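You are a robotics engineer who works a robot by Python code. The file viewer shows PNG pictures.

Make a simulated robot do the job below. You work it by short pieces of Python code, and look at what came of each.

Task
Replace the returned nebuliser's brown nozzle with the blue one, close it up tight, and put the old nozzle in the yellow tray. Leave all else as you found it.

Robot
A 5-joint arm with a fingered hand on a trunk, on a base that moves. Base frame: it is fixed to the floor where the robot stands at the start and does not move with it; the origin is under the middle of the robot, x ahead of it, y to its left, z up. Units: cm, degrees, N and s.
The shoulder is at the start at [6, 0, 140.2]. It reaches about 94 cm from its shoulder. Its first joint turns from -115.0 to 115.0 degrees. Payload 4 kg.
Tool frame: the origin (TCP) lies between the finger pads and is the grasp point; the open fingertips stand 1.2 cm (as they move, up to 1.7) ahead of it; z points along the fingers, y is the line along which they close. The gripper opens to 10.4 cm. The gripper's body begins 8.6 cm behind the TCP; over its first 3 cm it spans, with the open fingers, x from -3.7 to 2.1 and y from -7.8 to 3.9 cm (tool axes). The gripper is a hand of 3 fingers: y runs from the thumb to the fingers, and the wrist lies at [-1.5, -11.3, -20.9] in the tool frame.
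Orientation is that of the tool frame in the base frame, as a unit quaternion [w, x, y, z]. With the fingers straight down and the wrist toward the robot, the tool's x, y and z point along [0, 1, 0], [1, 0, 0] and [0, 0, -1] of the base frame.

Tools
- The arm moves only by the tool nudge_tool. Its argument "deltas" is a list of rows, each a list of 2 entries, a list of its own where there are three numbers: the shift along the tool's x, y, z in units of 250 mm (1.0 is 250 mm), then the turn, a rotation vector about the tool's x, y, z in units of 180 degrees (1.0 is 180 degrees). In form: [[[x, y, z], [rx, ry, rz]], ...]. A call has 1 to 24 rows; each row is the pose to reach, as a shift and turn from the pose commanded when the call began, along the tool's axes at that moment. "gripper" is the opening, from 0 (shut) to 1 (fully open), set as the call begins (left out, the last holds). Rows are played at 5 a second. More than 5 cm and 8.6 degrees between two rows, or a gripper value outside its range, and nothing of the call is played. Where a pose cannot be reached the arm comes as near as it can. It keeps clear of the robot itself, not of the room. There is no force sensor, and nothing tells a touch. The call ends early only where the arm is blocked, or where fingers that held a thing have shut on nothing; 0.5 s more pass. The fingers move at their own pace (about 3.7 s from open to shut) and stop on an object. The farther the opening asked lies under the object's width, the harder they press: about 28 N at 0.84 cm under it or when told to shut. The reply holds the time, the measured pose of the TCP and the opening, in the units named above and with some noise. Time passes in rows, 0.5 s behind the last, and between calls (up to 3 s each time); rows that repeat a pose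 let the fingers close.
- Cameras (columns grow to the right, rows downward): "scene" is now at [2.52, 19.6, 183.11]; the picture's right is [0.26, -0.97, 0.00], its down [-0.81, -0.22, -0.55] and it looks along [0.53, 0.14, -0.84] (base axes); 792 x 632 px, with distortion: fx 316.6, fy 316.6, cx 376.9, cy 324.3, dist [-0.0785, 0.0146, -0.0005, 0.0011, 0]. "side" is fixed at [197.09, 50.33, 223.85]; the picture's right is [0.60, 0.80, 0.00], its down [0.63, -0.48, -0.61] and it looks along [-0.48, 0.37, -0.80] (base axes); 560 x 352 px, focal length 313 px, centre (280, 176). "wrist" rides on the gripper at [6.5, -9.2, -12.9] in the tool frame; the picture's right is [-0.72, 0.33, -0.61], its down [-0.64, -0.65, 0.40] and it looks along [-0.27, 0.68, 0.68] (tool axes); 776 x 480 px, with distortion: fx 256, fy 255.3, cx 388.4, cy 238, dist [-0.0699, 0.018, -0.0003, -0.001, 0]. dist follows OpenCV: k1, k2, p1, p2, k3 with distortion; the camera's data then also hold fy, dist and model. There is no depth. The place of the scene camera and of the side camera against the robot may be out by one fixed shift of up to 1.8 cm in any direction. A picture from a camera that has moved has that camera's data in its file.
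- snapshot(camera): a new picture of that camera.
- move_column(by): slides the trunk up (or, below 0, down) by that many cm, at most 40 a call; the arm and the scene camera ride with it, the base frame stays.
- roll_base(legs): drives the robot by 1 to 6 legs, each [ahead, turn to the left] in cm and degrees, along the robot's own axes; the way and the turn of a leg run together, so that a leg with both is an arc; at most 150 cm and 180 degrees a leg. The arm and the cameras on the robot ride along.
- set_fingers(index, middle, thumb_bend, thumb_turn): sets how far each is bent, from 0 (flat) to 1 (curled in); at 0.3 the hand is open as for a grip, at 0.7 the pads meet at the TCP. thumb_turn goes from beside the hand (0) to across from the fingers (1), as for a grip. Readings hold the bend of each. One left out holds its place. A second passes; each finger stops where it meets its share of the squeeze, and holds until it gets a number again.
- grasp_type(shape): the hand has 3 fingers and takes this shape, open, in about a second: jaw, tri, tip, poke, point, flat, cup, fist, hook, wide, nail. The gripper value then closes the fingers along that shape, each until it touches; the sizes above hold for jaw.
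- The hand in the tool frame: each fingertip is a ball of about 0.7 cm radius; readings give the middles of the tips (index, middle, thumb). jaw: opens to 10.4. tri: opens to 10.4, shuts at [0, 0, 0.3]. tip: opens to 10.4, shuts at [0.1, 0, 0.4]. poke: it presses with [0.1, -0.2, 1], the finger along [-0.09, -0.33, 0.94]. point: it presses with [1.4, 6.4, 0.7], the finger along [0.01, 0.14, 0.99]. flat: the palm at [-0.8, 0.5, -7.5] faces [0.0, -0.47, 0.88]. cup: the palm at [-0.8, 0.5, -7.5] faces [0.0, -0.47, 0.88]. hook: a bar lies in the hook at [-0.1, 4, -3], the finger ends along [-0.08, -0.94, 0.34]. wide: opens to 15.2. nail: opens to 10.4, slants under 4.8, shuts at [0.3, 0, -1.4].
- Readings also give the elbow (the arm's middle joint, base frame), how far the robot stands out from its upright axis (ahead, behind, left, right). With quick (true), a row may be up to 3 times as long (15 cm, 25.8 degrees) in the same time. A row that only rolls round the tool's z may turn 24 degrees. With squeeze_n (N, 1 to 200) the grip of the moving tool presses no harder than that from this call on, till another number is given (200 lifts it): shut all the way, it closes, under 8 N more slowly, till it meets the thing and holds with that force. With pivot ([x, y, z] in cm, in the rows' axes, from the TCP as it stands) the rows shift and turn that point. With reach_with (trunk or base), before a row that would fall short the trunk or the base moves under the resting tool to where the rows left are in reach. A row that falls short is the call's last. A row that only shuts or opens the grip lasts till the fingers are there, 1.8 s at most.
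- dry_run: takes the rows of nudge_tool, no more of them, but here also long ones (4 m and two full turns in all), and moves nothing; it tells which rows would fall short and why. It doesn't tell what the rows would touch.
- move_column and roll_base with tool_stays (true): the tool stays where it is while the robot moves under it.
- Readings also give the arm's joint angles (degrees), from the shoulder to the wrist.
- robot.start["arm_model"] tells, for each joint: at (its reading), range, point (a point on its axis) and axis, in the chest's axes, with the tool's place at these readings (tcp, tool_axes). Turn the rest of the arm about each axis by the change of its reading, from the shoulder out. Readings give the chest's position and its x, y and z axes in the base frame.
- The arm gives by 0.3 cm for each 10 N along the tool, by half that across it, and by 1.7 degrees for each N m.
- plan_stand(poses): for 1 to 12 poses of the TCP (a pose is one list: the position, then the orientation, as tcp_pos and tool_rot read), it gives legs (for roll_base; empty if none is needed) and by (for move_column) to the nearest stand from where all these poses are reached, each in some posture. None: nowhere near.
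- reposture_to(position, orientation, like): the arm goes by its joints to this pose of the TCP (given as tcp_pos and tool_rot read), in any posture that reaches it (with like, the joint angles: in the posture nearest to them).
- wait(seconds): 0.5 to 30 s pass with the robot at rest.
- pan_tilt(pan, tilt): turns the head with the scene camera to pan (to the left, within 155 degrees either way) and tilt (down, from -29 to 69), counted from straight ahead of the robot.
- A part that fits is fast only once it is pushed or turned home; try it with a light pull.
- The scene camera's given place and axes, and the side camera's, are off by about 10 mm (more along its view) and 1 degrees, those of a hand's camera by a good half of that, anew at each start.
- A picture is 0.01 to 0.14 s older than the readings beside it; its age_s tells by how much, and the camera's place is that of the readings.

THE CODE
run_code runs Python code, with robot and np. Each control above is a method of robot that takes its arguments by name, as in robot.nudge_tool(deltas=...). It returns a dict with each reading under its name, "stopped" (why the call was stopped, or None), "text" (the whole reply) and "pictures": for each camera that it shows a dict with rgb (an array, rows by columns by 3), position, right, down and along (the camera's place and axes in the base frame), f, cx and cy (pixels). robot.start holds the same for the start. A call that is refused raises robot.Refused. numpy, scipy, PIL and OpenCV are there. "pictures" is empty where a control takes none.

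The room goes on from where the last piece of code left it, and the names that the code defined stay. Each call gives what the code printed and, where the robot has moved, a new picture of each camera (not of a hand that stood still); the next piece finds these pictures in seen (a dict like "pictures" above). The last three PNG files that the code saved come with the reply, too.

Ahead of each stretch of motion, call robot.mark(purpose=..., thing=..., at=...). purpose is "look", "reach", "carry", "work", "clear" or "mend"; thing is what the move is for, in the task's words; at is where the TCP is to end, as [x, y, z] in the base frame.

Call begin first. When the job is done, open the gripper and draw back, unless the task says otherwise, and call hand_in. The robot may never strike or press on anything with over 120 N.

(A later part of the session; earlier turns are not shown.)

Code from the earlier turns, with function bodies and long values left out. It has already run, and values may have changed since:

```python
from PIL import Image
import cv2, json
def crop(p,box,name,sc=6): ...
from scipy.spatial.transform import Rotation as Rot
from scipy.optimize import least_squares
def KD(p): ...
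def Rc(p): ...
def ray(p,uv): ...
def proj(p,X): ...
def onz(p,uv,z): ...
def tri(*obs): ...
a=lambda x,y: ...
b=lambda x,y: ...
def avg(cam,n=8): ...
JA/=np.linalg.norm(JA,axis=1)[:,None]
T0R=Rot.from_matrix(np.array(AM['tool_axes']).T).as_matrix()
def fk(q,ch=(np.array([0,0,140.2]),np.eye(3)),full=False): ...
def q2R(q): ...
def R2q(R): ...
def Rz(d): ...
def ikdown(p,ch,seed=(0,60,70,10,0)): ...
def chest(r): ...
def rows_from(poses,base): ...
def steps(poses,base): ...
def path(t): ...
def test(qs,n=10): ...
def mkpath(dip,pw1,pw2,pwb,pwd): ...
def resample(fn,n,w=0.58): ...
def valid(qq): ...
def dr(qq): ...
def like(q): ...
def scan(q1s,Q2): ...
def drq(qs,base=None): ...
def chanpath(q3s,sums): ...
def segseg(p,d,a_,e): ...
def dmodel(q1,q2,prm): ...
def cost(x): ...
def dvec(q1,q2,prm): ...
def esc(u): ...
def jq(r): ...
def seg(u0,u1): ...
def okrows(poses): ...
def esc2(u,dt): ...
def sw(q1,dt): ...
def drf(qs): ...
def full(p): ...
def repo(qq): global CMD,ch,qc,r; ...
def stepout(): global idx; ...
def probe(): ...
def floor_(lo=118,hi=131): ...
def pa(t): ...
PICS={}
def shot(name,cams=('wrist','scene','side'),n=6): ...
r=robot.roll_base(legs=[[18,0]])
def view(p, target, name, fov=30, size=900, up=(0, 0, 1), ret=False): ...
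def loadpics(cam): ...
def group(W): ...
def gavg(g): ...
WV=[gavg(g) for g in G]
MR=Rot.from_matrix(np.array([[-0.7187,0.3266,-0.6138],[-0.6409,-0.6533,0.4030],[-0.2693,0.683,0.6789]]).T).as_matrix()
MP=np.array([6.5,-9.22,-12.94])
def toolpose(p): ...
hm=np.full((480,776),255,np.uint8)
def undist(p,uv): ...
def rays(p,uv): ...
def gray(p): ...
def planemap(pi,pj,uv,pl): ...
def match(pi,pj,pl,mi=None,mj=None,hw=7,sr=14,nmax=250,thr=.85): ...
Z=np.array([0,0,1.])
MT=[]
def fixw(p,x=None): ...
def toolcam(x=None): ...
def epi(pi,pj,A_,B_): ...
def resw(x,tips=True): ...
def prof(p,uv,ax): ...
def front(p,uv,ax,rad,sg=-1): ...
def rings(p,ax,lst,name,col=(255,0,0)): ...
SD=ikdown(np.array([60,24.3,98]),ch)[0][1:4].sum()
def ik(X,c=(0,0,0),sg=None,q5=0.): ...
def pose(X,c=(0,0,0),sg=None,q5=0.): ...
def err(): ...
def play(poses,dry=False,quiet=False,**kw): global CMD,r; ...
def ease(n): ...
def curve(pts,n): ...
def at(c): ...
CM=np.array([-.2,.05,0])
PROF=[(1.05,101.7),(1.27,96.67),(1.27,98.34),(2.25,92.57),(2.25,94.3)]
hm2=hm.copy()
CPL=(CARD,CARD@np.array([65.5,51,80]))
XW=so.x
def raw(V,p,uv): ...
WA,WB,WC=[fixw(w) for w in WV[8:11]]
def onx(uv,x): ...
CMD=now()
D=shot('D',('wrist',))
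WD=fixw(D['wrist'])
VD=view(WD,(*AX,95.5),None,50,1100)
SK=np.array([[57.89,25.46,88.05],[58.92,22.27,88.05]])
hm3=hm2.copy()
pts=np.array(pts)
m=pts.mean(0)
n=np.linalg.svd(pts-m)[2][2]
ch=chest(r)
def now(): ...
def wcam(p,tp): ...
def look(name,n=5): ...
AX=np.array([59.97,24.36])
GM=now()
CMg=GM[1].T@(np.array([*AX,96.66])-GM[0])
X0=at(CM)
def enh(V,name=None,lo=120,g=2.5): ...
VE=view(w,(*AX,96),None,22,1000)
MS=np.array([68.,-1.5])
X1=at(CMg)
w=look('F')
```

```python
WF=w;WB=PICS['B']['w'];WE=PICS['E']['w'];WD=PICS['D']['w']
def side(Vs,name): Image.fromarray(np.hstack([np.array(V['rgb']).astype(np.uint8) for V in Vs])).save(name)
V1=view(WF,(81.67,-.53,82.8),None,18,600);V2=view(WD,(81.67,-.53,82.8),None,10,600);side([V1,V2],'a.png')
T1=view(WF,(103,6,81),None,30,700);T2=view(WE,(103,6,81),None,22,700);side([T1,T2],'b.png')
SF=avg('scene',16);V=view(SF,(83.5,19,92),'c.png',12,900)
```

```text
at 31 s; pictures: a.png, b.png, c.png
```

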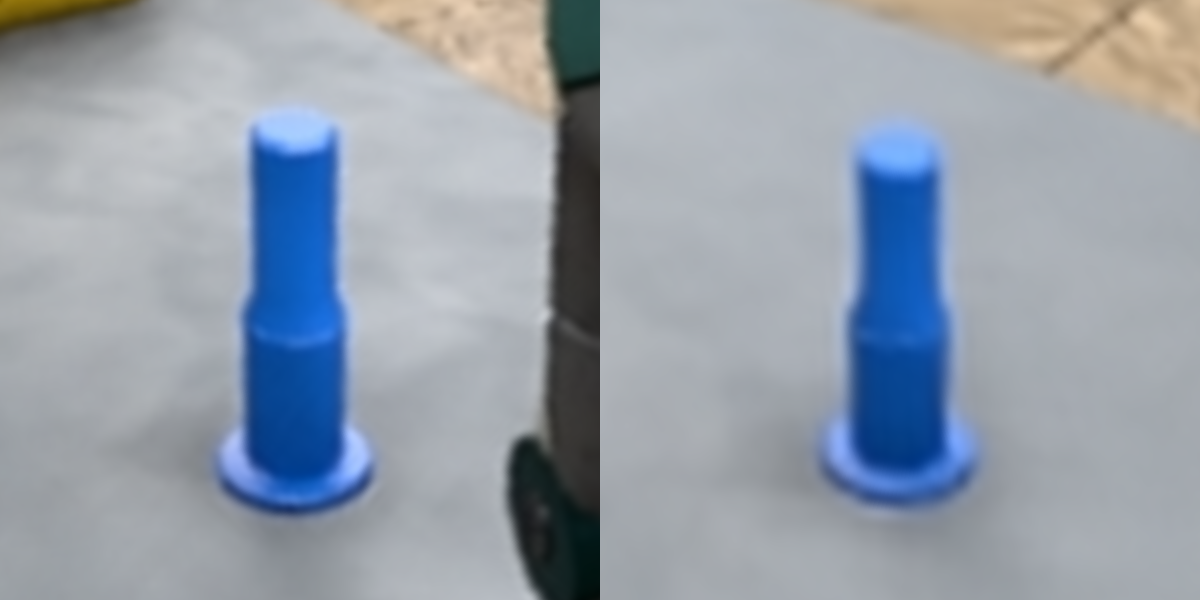

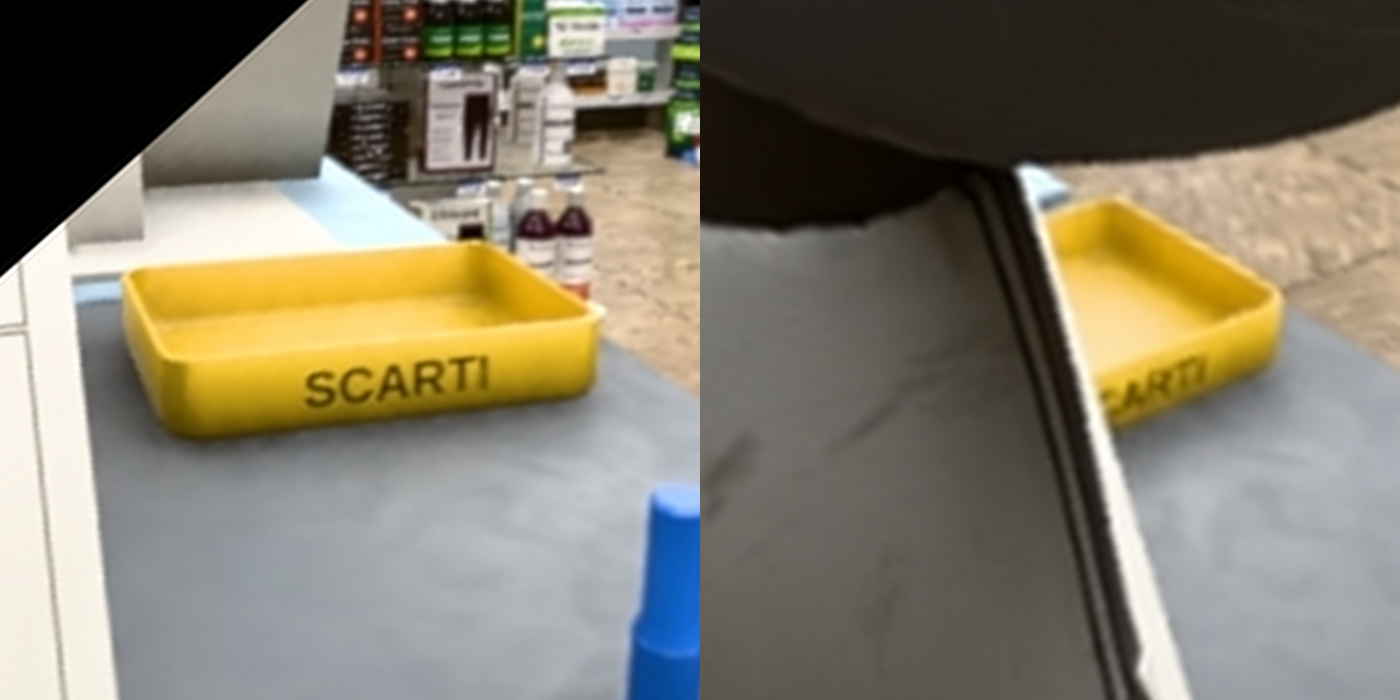

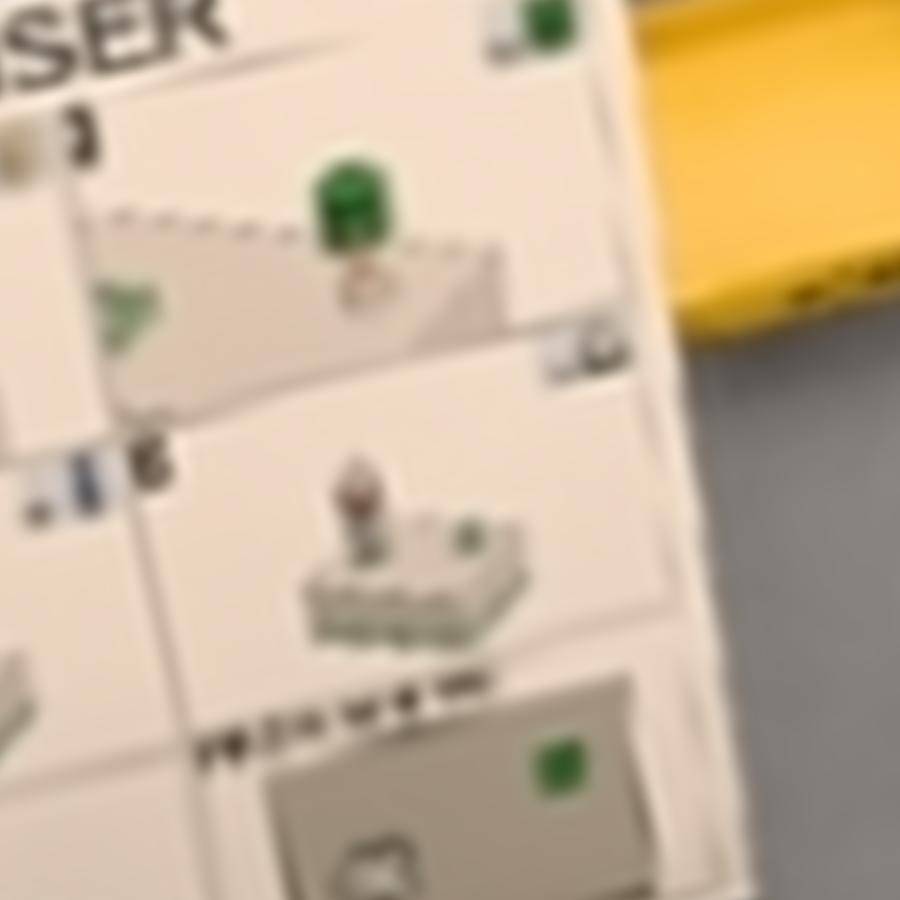

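```python
Xt,e=tri((V1,(295,131)),(V2,(299,149)));Xf,e2=tri((V1,(296,458)),(V2,(299,446)));print(Xt,e,Xf,e2)
BX=(Xt[:2]+Xf[:2])/2
print([prof(V1,u,BX) for u in [(251,135),(339,135),(244,325),(347,325),(217,464),(376,464)]],front(V1,(296,514),BX,1.14),front(V2,(299,506),BX,1.14),front(V1,(295,342),BX,.7))
print('I',tri((T1,(483,374)),(T2,(503,371))),'C',tri((T1,(350,386)),(T2,(412,410))))
for u in [(180,437),(590,394)]: print(onz(T1,u,80))
for u in [(168,361),(599,317),(482,241),(123,270)]: print(onz(T1,u,82.6))
print('card corner',onz(WF,(303,134),80))
```

```text
[81.58 -0.44 85.48] [0.01, 0.01] [81.59 -0.45 80.18] [0.02, 0.02]
[(0.6, 85.42), (-0.58, 85.42), (0.73, 82.47), (-0.73, 82.46), (1.17, 80.1), (-1.18, 80.1)] 79.98 79.95 82.59
I (array([98.72,  1.69, 81.69]), [0.0, 0.0]) C (array([96.81,  5.92, 82.02]), [0.04, 0.04])
[97.43 11.34 80.  ]
[101.34  -2.27  80.  ]
[97.31 11.58 82.6 ]
[101.9   -2.52  82.6 ]
[112.3    0.58  82.6 ]
[107.7   14.77  82.6 ]
card corner [78.34  9.69 80.  ]
at 31 s; pictures: none, as the robot has not moved
```

```python
def tview(name,c,fov=26,size=600,up=(0,0,-1)):
    p=wcam(PICS[name]['wrist'],(np.zeros(3),np.eye(3)));return view(p,c,None,fov,size,up=up)
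def ringsT(V,c,ax,lst,col=(255,0,0)):
    o=dict(V);im=np.array(V['rgb']).astype(np.uint8).copy();th=np.linspace(0,2*np.pi,80);ax=np.array(ax,float);ax/=np.linalg.norm(ax)
    u=np.cross(ax,[1,.1,0]);u/=np.linalg.norm(u);v=np.cross(ax,u)
    for rad,h in lst:
        uv=proj(V,np.array(c)+h*ax+rad*(np.outer(np.cos(th),u)+np.outer(np.sin(th),v)));cv2.polylines(im,[np.round(uv*8).astype(np.int32)],False,col,1,cv2.LINE_AA,3)
    o['rgb']=im;return o
MPROF=[(1.27,0),(1.27,1.68),(1.05,5.04)]
side([ringsT(tview(k,(0,0,-.8)),CMg,GM[1].T@Z,MPROF) for k in 'DF'],'a.png')
```

```text
at 31 s; pictures: a.png
```

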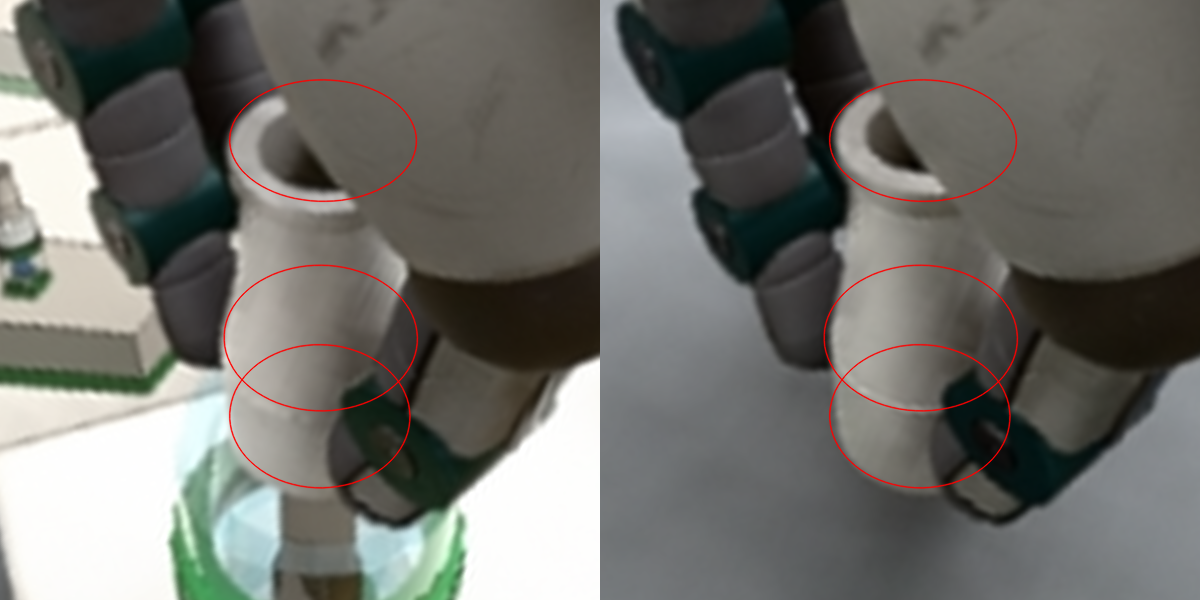

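```python
play([pose(X,CMg) for X in curve([at(CMg),[*MS,79.85]],4)])
MSET=CMD;MSETm=now()
robot.mark(purpose='clear',thing='nebuliser mouthpiece',at=[*MS,88])
play([CMD],gripper=.42)
w=look('G');rings(view(w,(*MS,82),None,34,800),MS,[(a_,80+b_) for a_,b_ in MPROF],'a.png')
```

```text
t 32.0 tcp [68.12 -1.25 81.47] err [-0.07 -0.03  0.15] [ 0.01  0.03 -0.04] open 1.69 [[0.64, 1.32, 0.35], [-1.15, 1.23, 0.41], [-0.01, -1.87, 0.12]] [0.66, 0.65, 0.62, 1.0] [  3.8  85.1 102.6 -44.6   0. ]
t 33.3 tcp [68.12 -1.25 81.47] err [-0.07 -0.04  0.14] [ 0.01  0.03 -0.04] open 4.46 [[0.6, 2.8, 0.45], [-1.06, 2.93, 0.38], [-0.01, -2.89, 0.39]] [0.54, 0.53, 0.52, 1.0] [  3.8  85.1 102.6 -44.6   0. ]
at 33 s; pictures: scene, wrist, side, a.png
```

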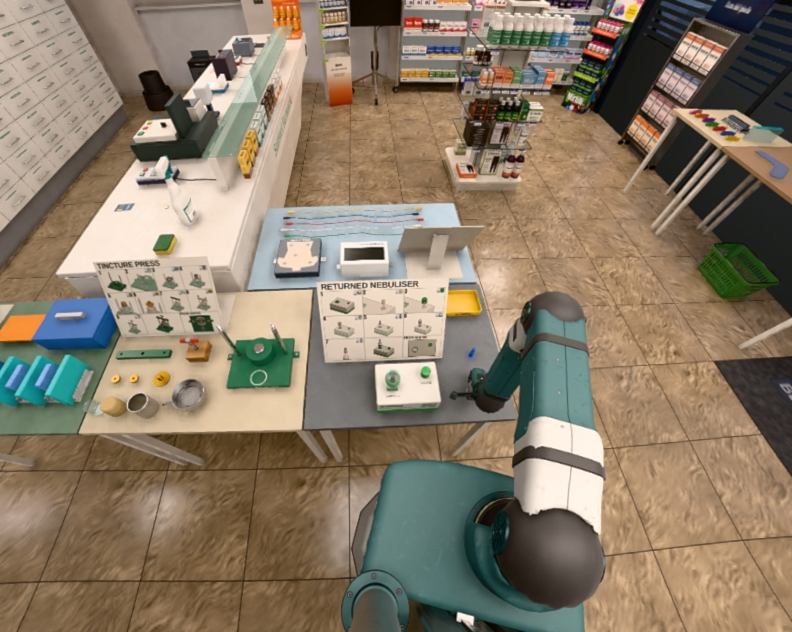

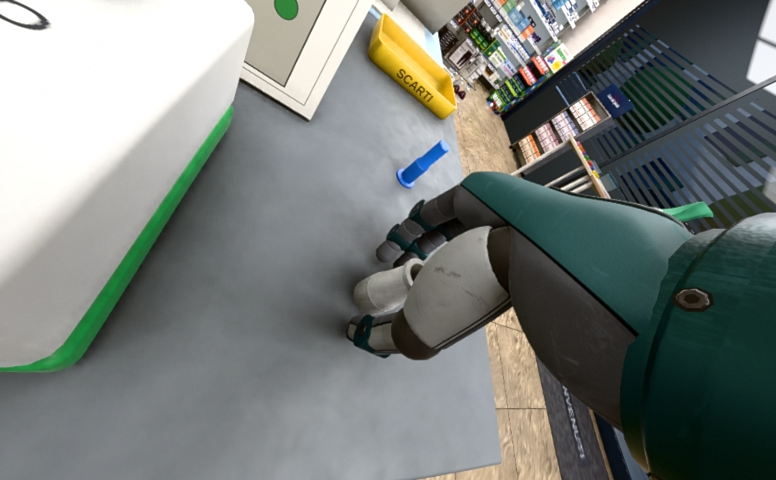

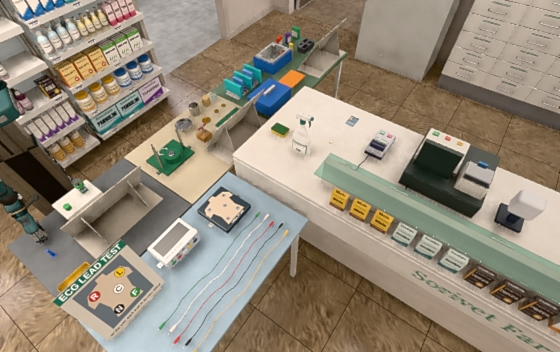

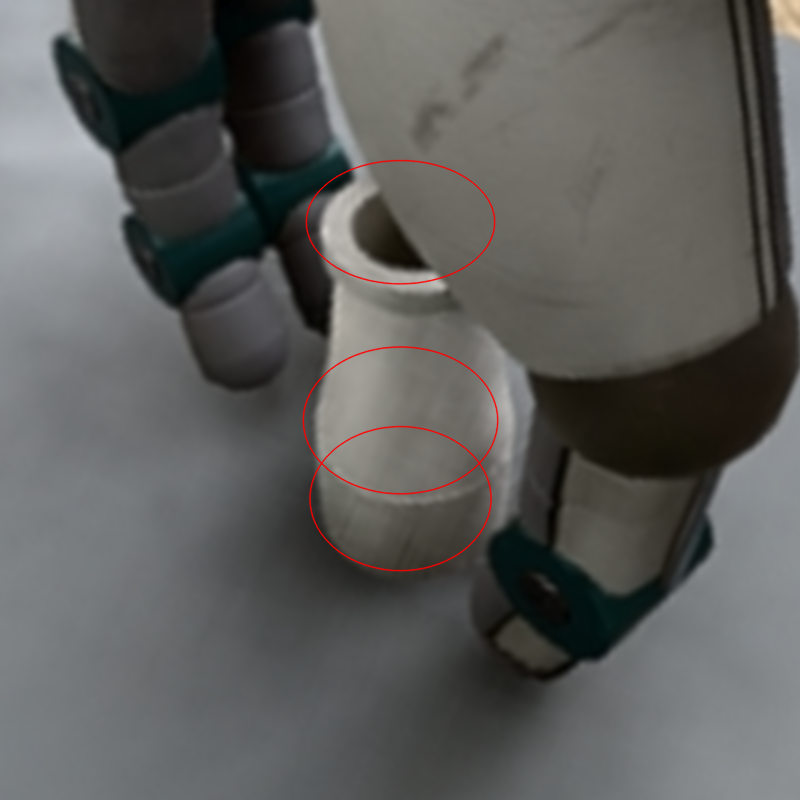

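```python
VG=view(w,(*MS,82),None,34,800)
def tool_on_x(V,tp,uv,x):
    o,d=ray(V,uv);P,R=tp;o=R.T@(o-P);d=R.T@d;return o+d*(x-o[0])/d[0]
I0=(np.zeros(3),np.eye(3));TD=tview('D',(0,0,-.8))
for x in (1.4,1.6):
    print(x,'.54 PIP',tool_on_x(VG,w['tp'],(82,97),x+.1),'DIP',tool_on_x(VG,w['tp'],(148,262),x),'| .65 PIP',tool_on_x(TD,I0,(47,57),x+.1),'DIP',tool_on_x(TD,I0,(119,238),x))
    print('  .3 PIP',onx((418,205.5),x+.1),'DIP',onx((401.5,215.5),x))
for x in (.8,1.): print('thumb IP .52',tool_on_x(VG,w['tp'],(545,597),x),'.6',tool_on_x(TD,I0,(395,447),x),'.3',onx((349,353.5),x))
print('mouthpiece',prof(VG,(415,420),MS),front(VG,(415,499),MS,1.27),front(VG,(412,577),MS,1.27))
```

```text
1.4 .54 PIP [ 1.5   4.56 -3.1 ] DIP [ 1.4   3.64 -0.91] | .65 PIP [ 1.5   3.37 -3.13] DIP [ 1.4   2.19 -0.89]
  .3 PIP [ 1.5   4.62 -3.35] DIP [ 1.4   5.2  -1.27]
1.6 .54 PIP [ 1.7   3.98 -3.52] DIP [ 1.6   3.11 -1.4 ] | .65 PIP [ 1.7   2.84 -3.54] DIP [ 1.6   1.72 -1.39]
  .3 PIP [ 1.7   4.04 -3.75] DIP [ 1.6   4.6  -1.75]
thumb IP .52 [ 0.8  -4.04 -1.69] .6 [ 0.8  -2.99 -1.66] .3 [ 0.8  -5.3  -1.48]
thumb IP .52 [ 1.   -4.23 -2.1 ] .6 [ 1.   -3.22 -2.07] .3 [ 1.   -5.44 -1.9 ]
mouthpiece (-0.2, 81.61) 81.55 79.82
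at 33 s; pictures: none, as the robot has not moved
```

```python
MS=np.array([67.85,-1.65])
robot.mark(purpose='reach',thing='nebuliser top with the green ring',at=[60,24.4,95.5])
X0=CMD[0]
pts=curve([[*X0,SD],[X0[0],X0[1],88,SD],[65.5,4,98.5,146],[62,13,103,152]],14)
play([pose(p[:3],(0,0,0),p[3]) for p in pts],dry=True)
r=robot.grasp_type(shape='hook');print(r['text'])
w=look('H');view(w,(83,19.5,93),'a.png',16,900);VH=view(w,(*AX,94),None,30,1000);enh(VH,'b.png',60,1.8)
```

```text
t 36.6 tcp [ 62.  13. 103.] err [ 0.05 -0.06  0.19] [-0.13 -0.04  0.2 ] open 4.46 [[0.6, 2.8, 0.45], [-1.06, 2.93, 0.38], [-0.01, -2.89, 0.39]] [0.54, 0.53, 0.52, 1.0] [-16.3  44.2 131.8 -24.   -0.3]
clock: 38.2
tcp_pos: [62.2, 12.93, 103.14]
tool_rot: [-0.046, 0.596, 0.799, -0.063]
opening: 4.0
shape: hook
bend: [0.58, 0.5, 0.77, 0.17]
fingertips: [[0.84, 3.36, -1.59], [-0.99, 3.94, -0.87], [4.89, 4.91, -4.25]]
joint angles: [-16.3, 44.2, 0.0, 131.8, 0.0, -24.0, -0.2]
elbow: [49.08, 7.73, 160.9]
trunk travel left (down, up): [-90.4, 8.6]
robot x, y, heading: [17.95, -0.1, 0.0]
stands out: [53.0, 28.6, 32.6, 32.6]
chest position: [17.64, 0.06, 139.02]
chest axes: [[1.0, 0.0021, 0.0], [-0.0021, 1.0, -0.0001], [0.0, 0.0001, 1.0]]
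head pan, tilt: [15.1, 56.8]
at 38 s; pictures: scene, wrist, side, a.png, b.png
```

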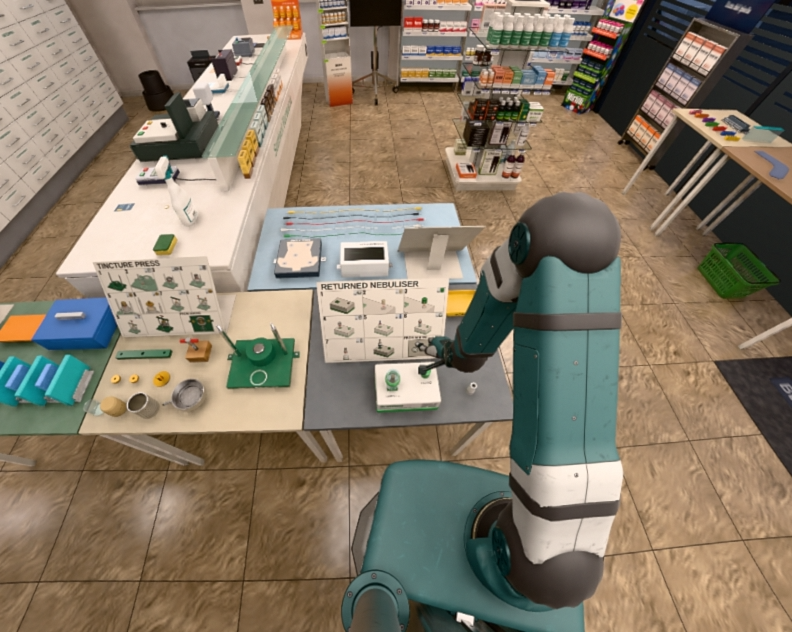

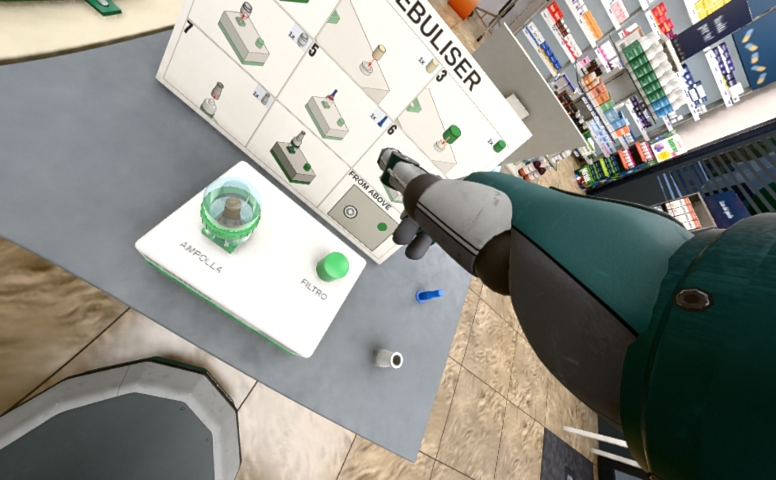

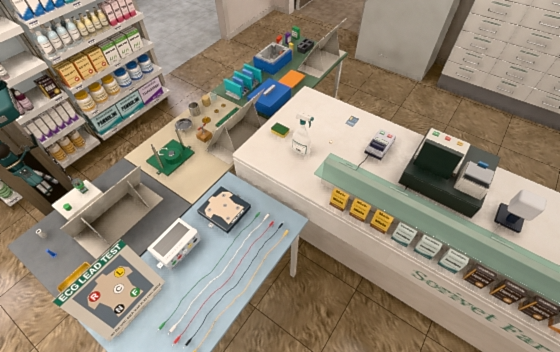

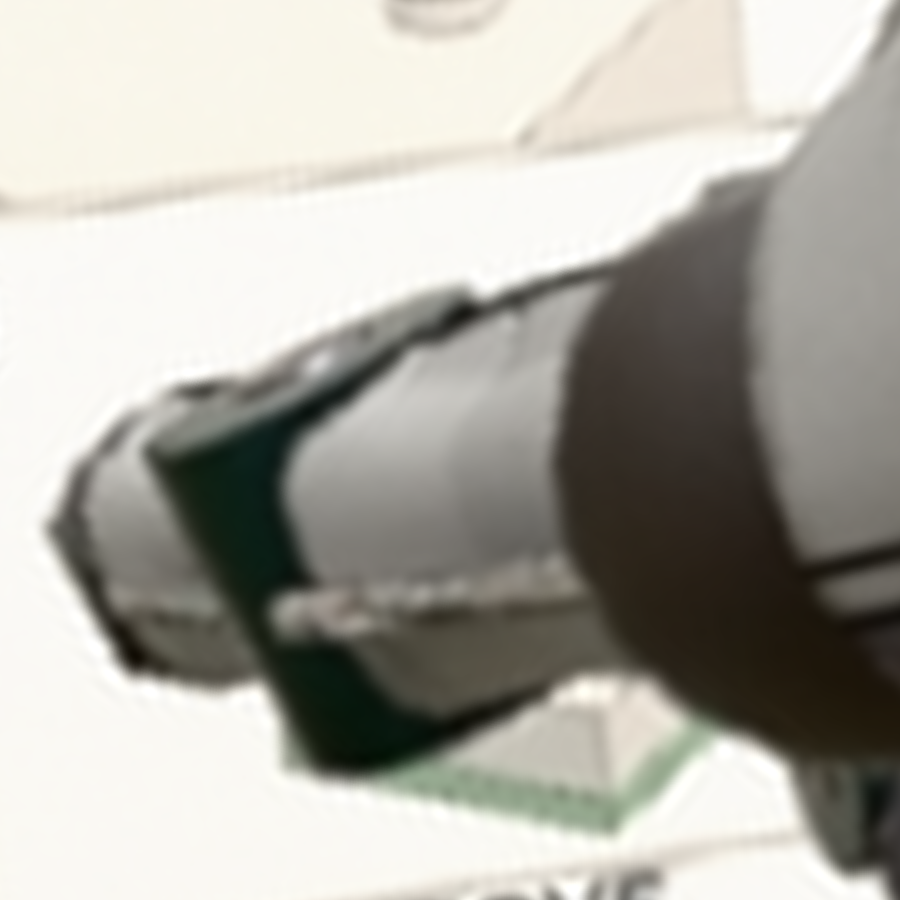

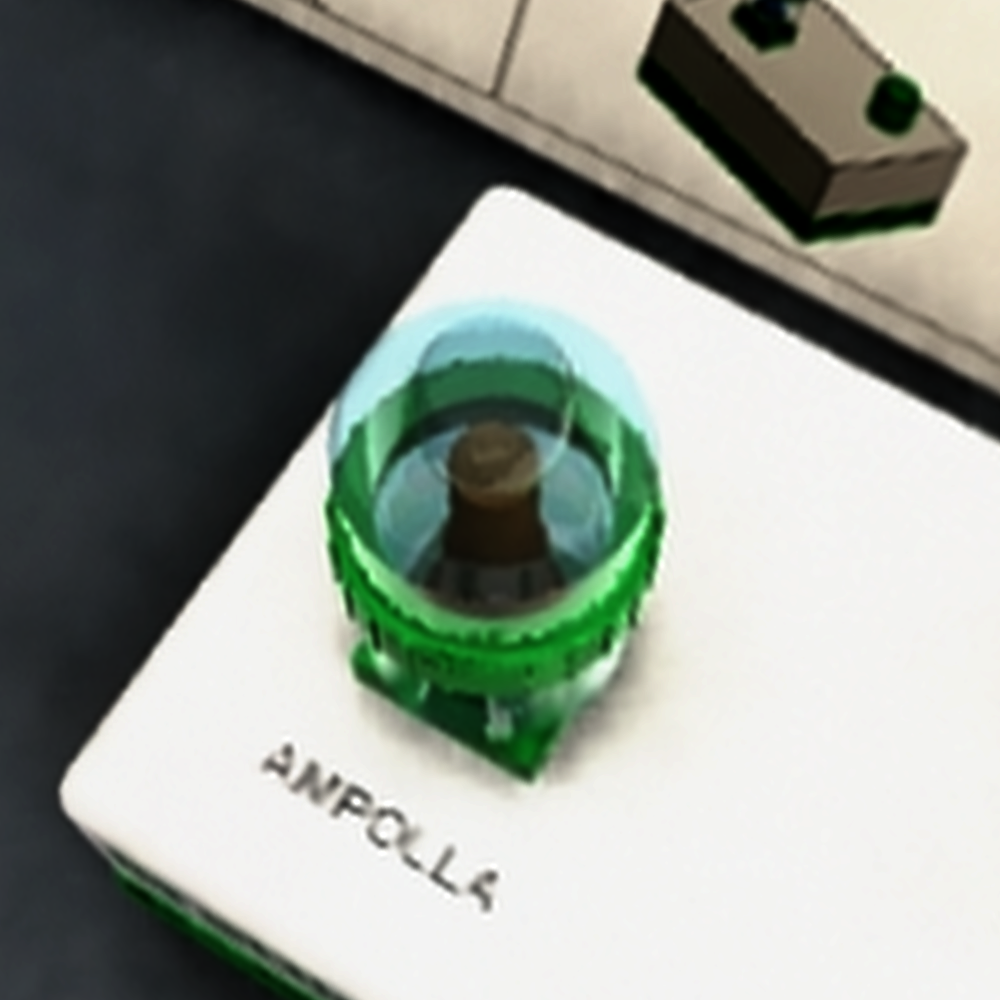

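```python
print('shoulder',front(VH,(497,297),AX,2.1,1),'neck top',front(VH,(497,323),AX,.95,1),'ring top far',front(VH,(497,359),AX,2.25,1),'noz',prof(VH,(493,463),AX),[prof(VH,u,AX) for u in [(418,385),(574,385),(329,450),(662,450),(323,510),(667,510)]])
RA=T0R.T@JA[4]; RA[0]=0; RA/=np.linalg.norm(RA); TA=np.array([0,RA[2],-RA[1]])
def xts(v): v=np.array(v,float); return np.stack([v[...,0],v@TA,v@RA],-1)
play([CMD],gripper=.68,squeeze_n=200); print(xts(r['fingertips']))
```

```text
shoulder 95.88 neck top 97.31 ring top far 93.81 noz (0.09, 95.24) [(0.97, 97.71), (-0.88, 97.68), (2.14, 96.67), (-2.03, 96.57), (2.37, 95.02), (-2.24, 94.87)]
t 39.0 tcp [ 62.  13. 103.] err [ 0.05 -0.06  0.19] [-0.08 -0.03  0.11] open 2.73 [[0.73, 1.7, -2.54], [-1.01, 2.05, -2.15], [4.96, 4.87, -4.23]] [0.76, 0.73, 0.75, 0.13] [-16.3  44.2 131.8 -24.   -0.2]
[[ 0.73  2.89 -1.01]
 [-1.01  2.93 -0.48]
 [ 4.96  6.44 -0.45]]
at 39 s; pictures: scene, wrist, side
```

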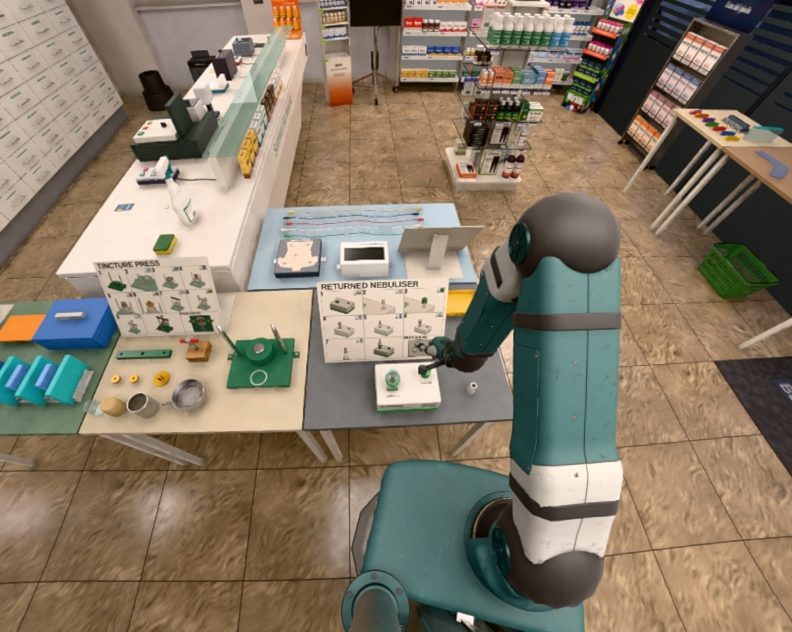

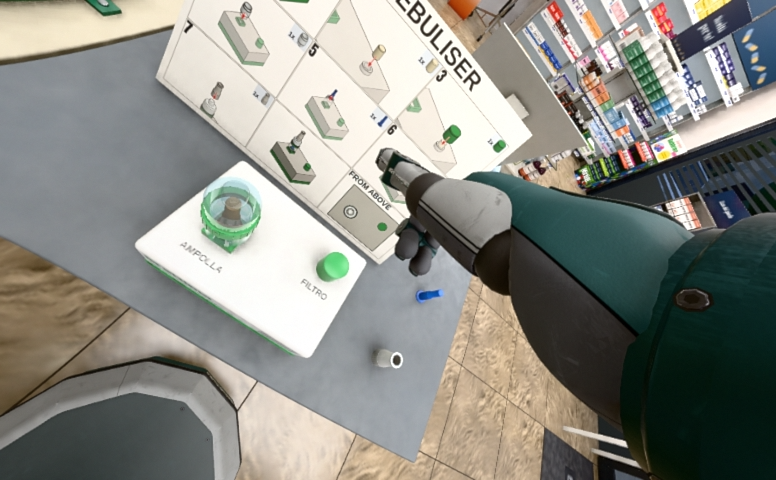

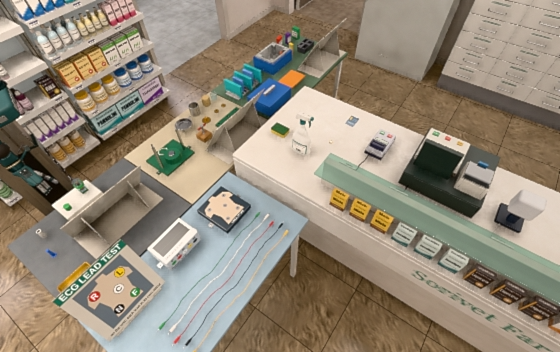

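```python
r=robot.set_fingers(thumb_bend=.38,thumb_turn=1);print(r['stopped'],r['bend'],r['shape'],r['fingertips'],xts(r['fingertips']))
w=look('I');view(w,(83,20.5,93),'a.png',14,900);side([tview('I',(0,-.5,-1.5),50,900)],'b.png')
```

```text
None [0.76, 0.73, 0.79, 0.18] fingers [[0.73, 1.7, -2.54], [-1.01, 1.9, -2.08], [8.05, 0.11, -3.09]] [[ 0.73  2.89 -1.01]
 [-1.01  2.77 -0.52]
 [ 8.05  1.95 -2.4 ]]
at 40 s; pictures: scene, wrist, side, a.png, b.png
```

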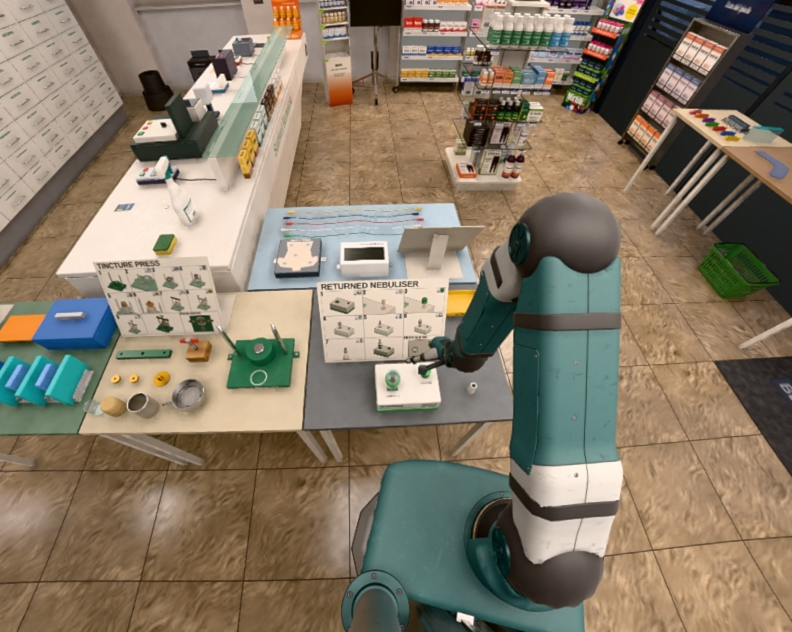

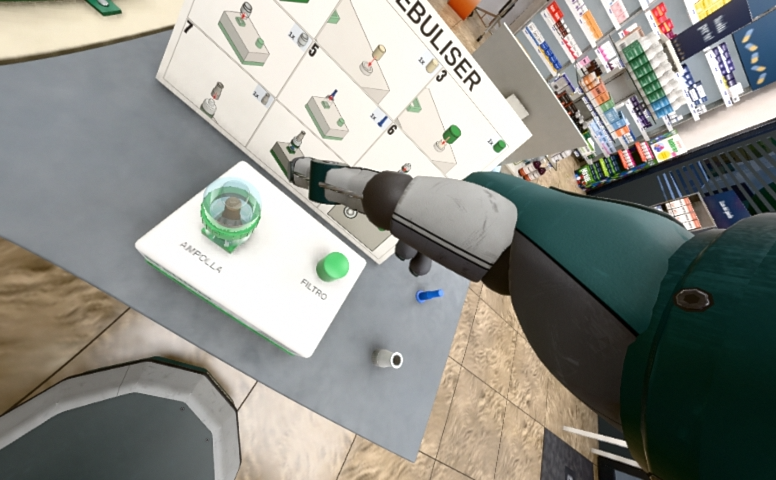

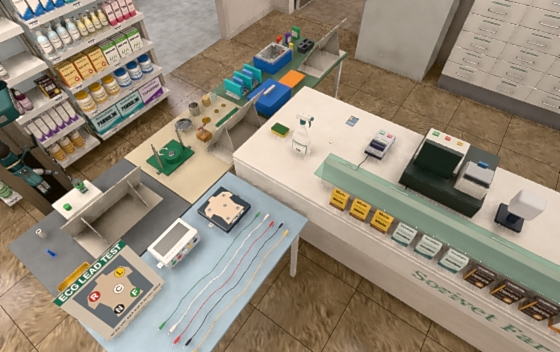

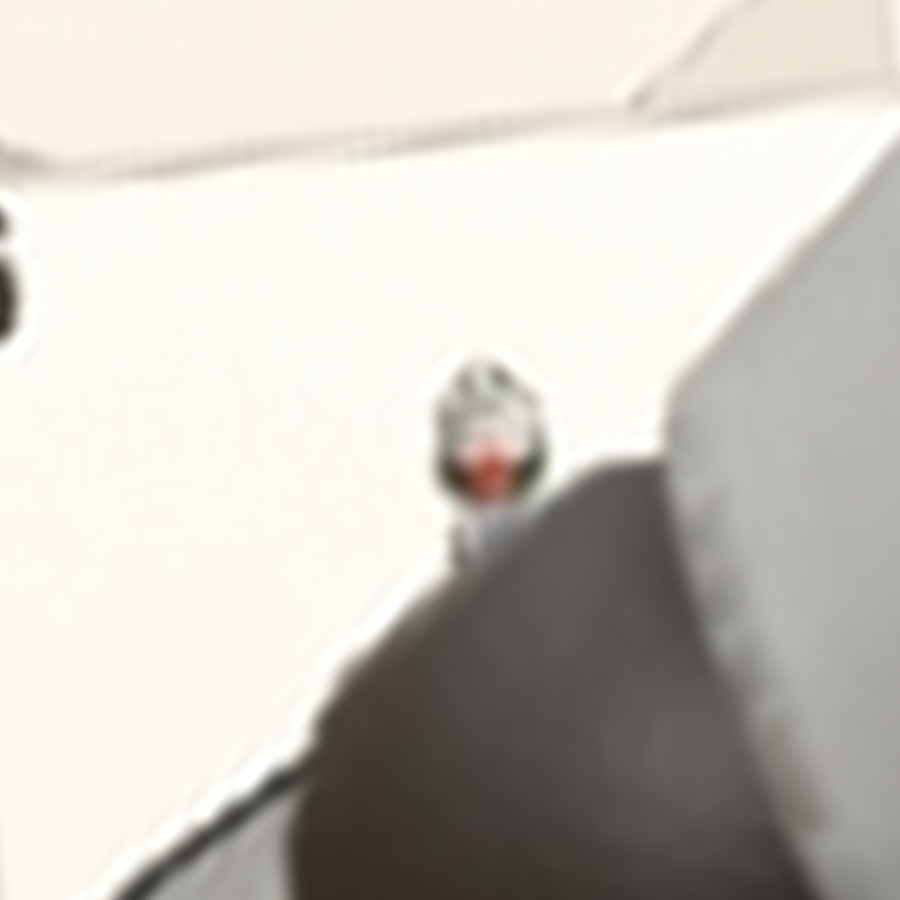

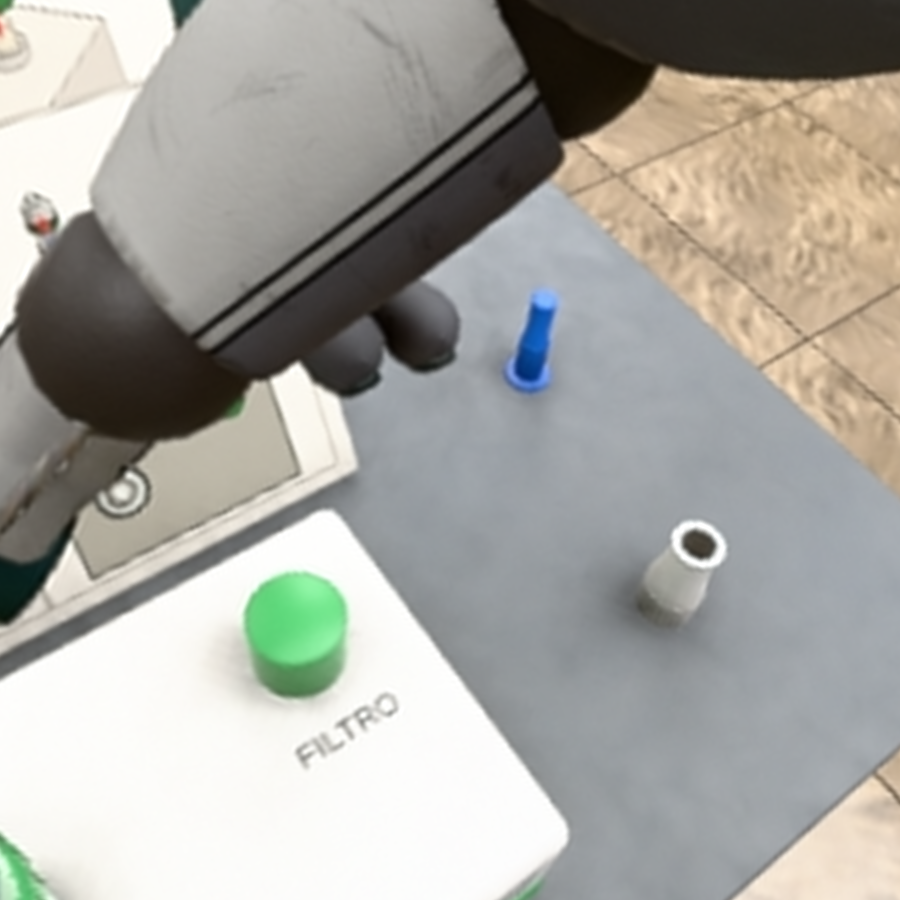

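```python
def sv(q1=-32):
    so=least_squares(lambda v:(fk([q1,60,110,v[0]-170,0],ch)[1]@RA)[:2],[180.]);return so.x[0]
SV=sv();print(SV)
CT=np.array([-.12,0,0])+.125*TA-.75*RA
X0=at(CT)
pts=curve([[*X0,152,0],[60.6,21,103,172,80],[*AX,100,SV,120]],22)
ps=[pose(p[:3],CT,p[3],p[4]) for p in pts];print(steps(ps,CMD).max(0))
play(ps,dry=True);print(xts(r['fingertips']))
w=look('J');CPROF=[(2.25,92.57),(2.25,94.1),(2.1,95.8)];rings(view(w,(*AX,94),None,36,1000),AX,CPROF,'a.png')
```

```text
179.99575543068536
[0.78 6.95]
t 45.0 tcp [60.09 24.49 99.25] err [-0.11  0.03  0.08] [ 0.05 -0.08  0.19] open 5.79 [[0.73, 1.7, -2.54], [-1.01, 1.9, -2.08], [0.04, -4.91, 0.33]] [0.76, 0.73, 0.39, 0.99] [-30.8  52.6 114.8  12.5 119.9]
[[ 0.73  2.89 -1.01]
 [-1.01  2.77 -0.52]
 [ 0.04 -4.12 -2.69]]
at 45 s; pictures: scene, wrist, side, a.png
```

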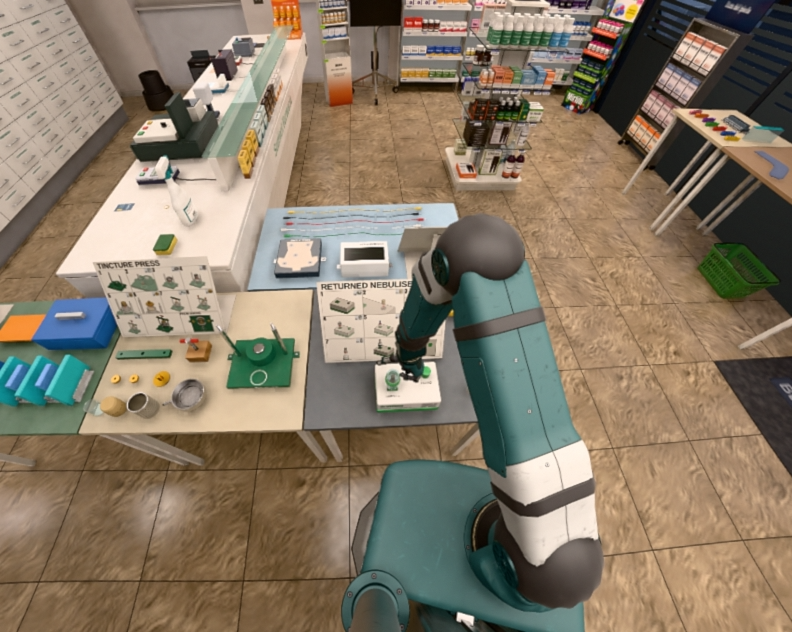

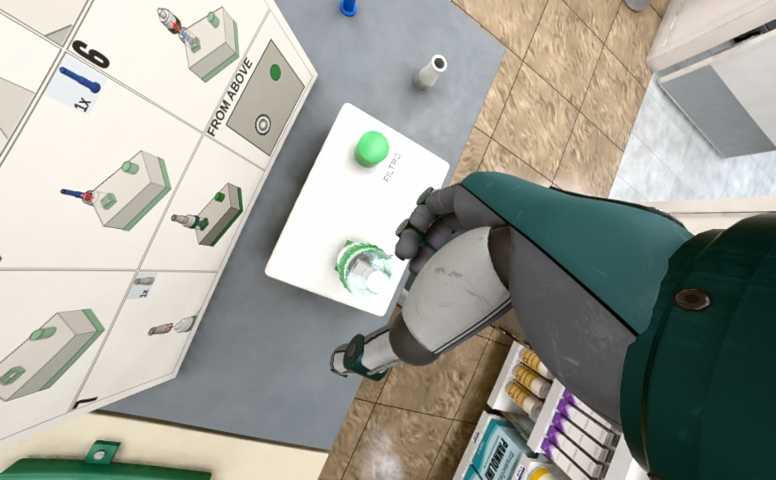

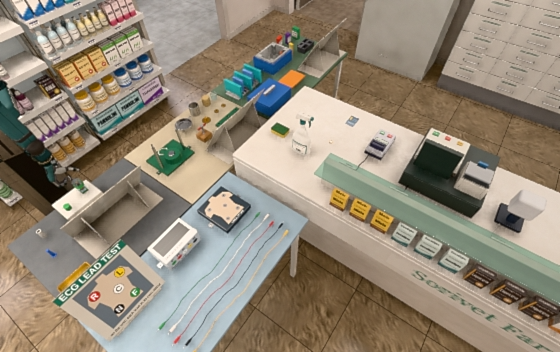

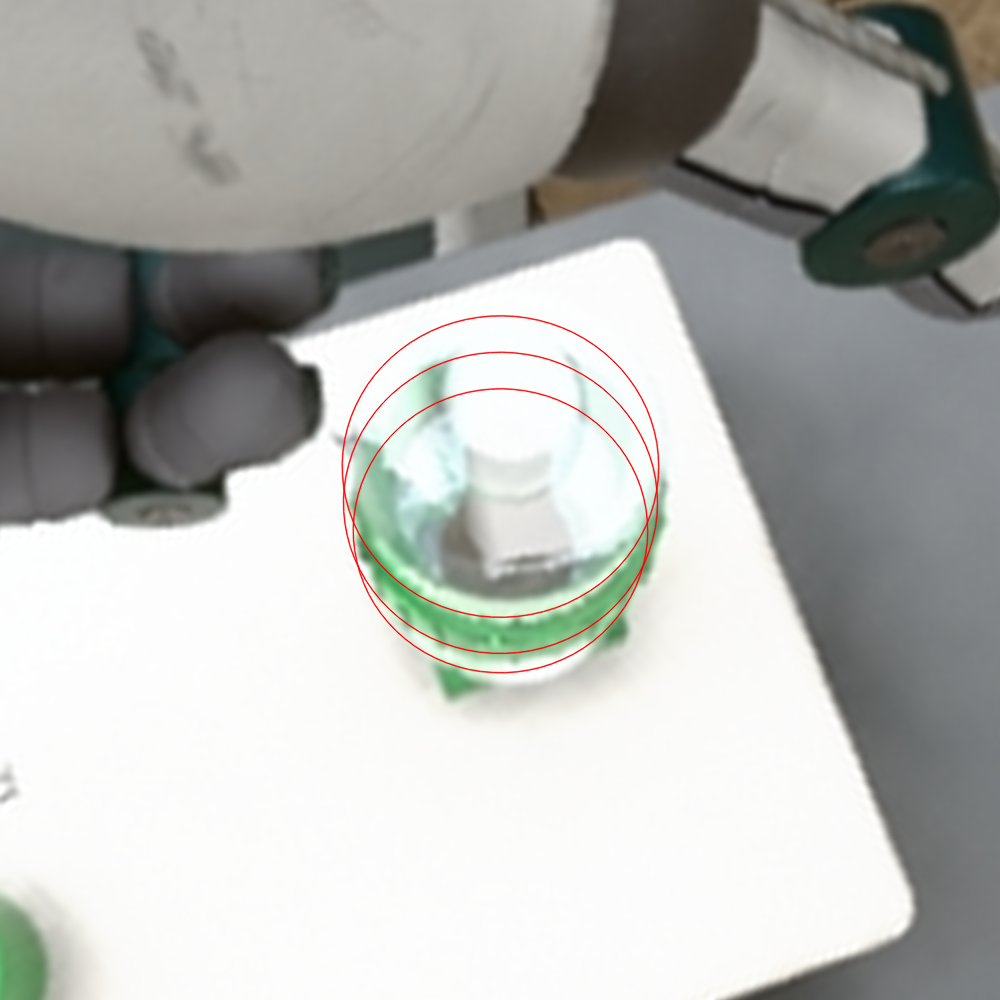

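```python
view(w,(82.5,21,93),'b.png',22,900)
def handmask(name):
    g=gray(PICS[name]['wrist']);m=hm3.copy()
    cv2.fillPoly(m,[np.array([(385,260),(400,215),(420,180),(470,170),(440,290)])],0)
    if name in 'HI': cv2.fillPoly(m,[np.array([(280,150),(390,140),(480,170),(480,290),(400,280),(285,200)])],0)
    return m
CP2=(np.array([0.84,0.27,-0.47])/np.linalg.norm([0.84,0.27,-0.47]),0);CP2=(CP2[0],CP2[0]@np.array([78.34,9.69,80]))
M2=[]
for a_,b_ in ['BJ','EJ','HJ','BH','EH','DH','DJ','FH','FJ','BE','BD','AB','AH','GF']:
    for pl in [CP2,(Z,88.),(Z,80.),(Z,0.)]:
        A_,B_=match(PICS[a_]['w'],PICS[b_]['w'],pl,handmask(a_),handmask(b_),sr=9,nmax=150,thr=.88)
        if len(A_): M2.append((a_,b_,A_,B_))
print([(m[0]+m[1],len(m[2])) for m in M2])
```

```text
[('BJ', 12), ('BJ', 4), ('EJ', 17), ('EJ', 4), ('HJ', 29), ('HJ', 4), ('HJ', 1), ('BH', 16), ('BH', 15), ('BH', 13), ('BH', 12), ('EH', 19), ('EH', 24), ('EH', 22), ('EH', 20), ('DH', 26), ('DH', 21), ('DH', 17), ('DH', 16), ('DJ', 18), ('DJ', 3), ('FH', 10), ('FH', 11), ('FH', 22), ('FJ', 5), ('FJ', 1), ('BE', 57), ('BE', 112), ('BE', 108), ('BE', 80), ('BD', 50), ('BD', 82), ('BD', 81), ('BD', 63), ('AB', 25), ('AB', 89), ('AB', 95), ('AB', 86), ('AH', 3), ('AH', 10), ('AH', 11), ('AH', 26), ('GF', 30), ('GF', 65), ('GF', 95), ('GF', 98)]
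at 45 s; pictures: b.png
```

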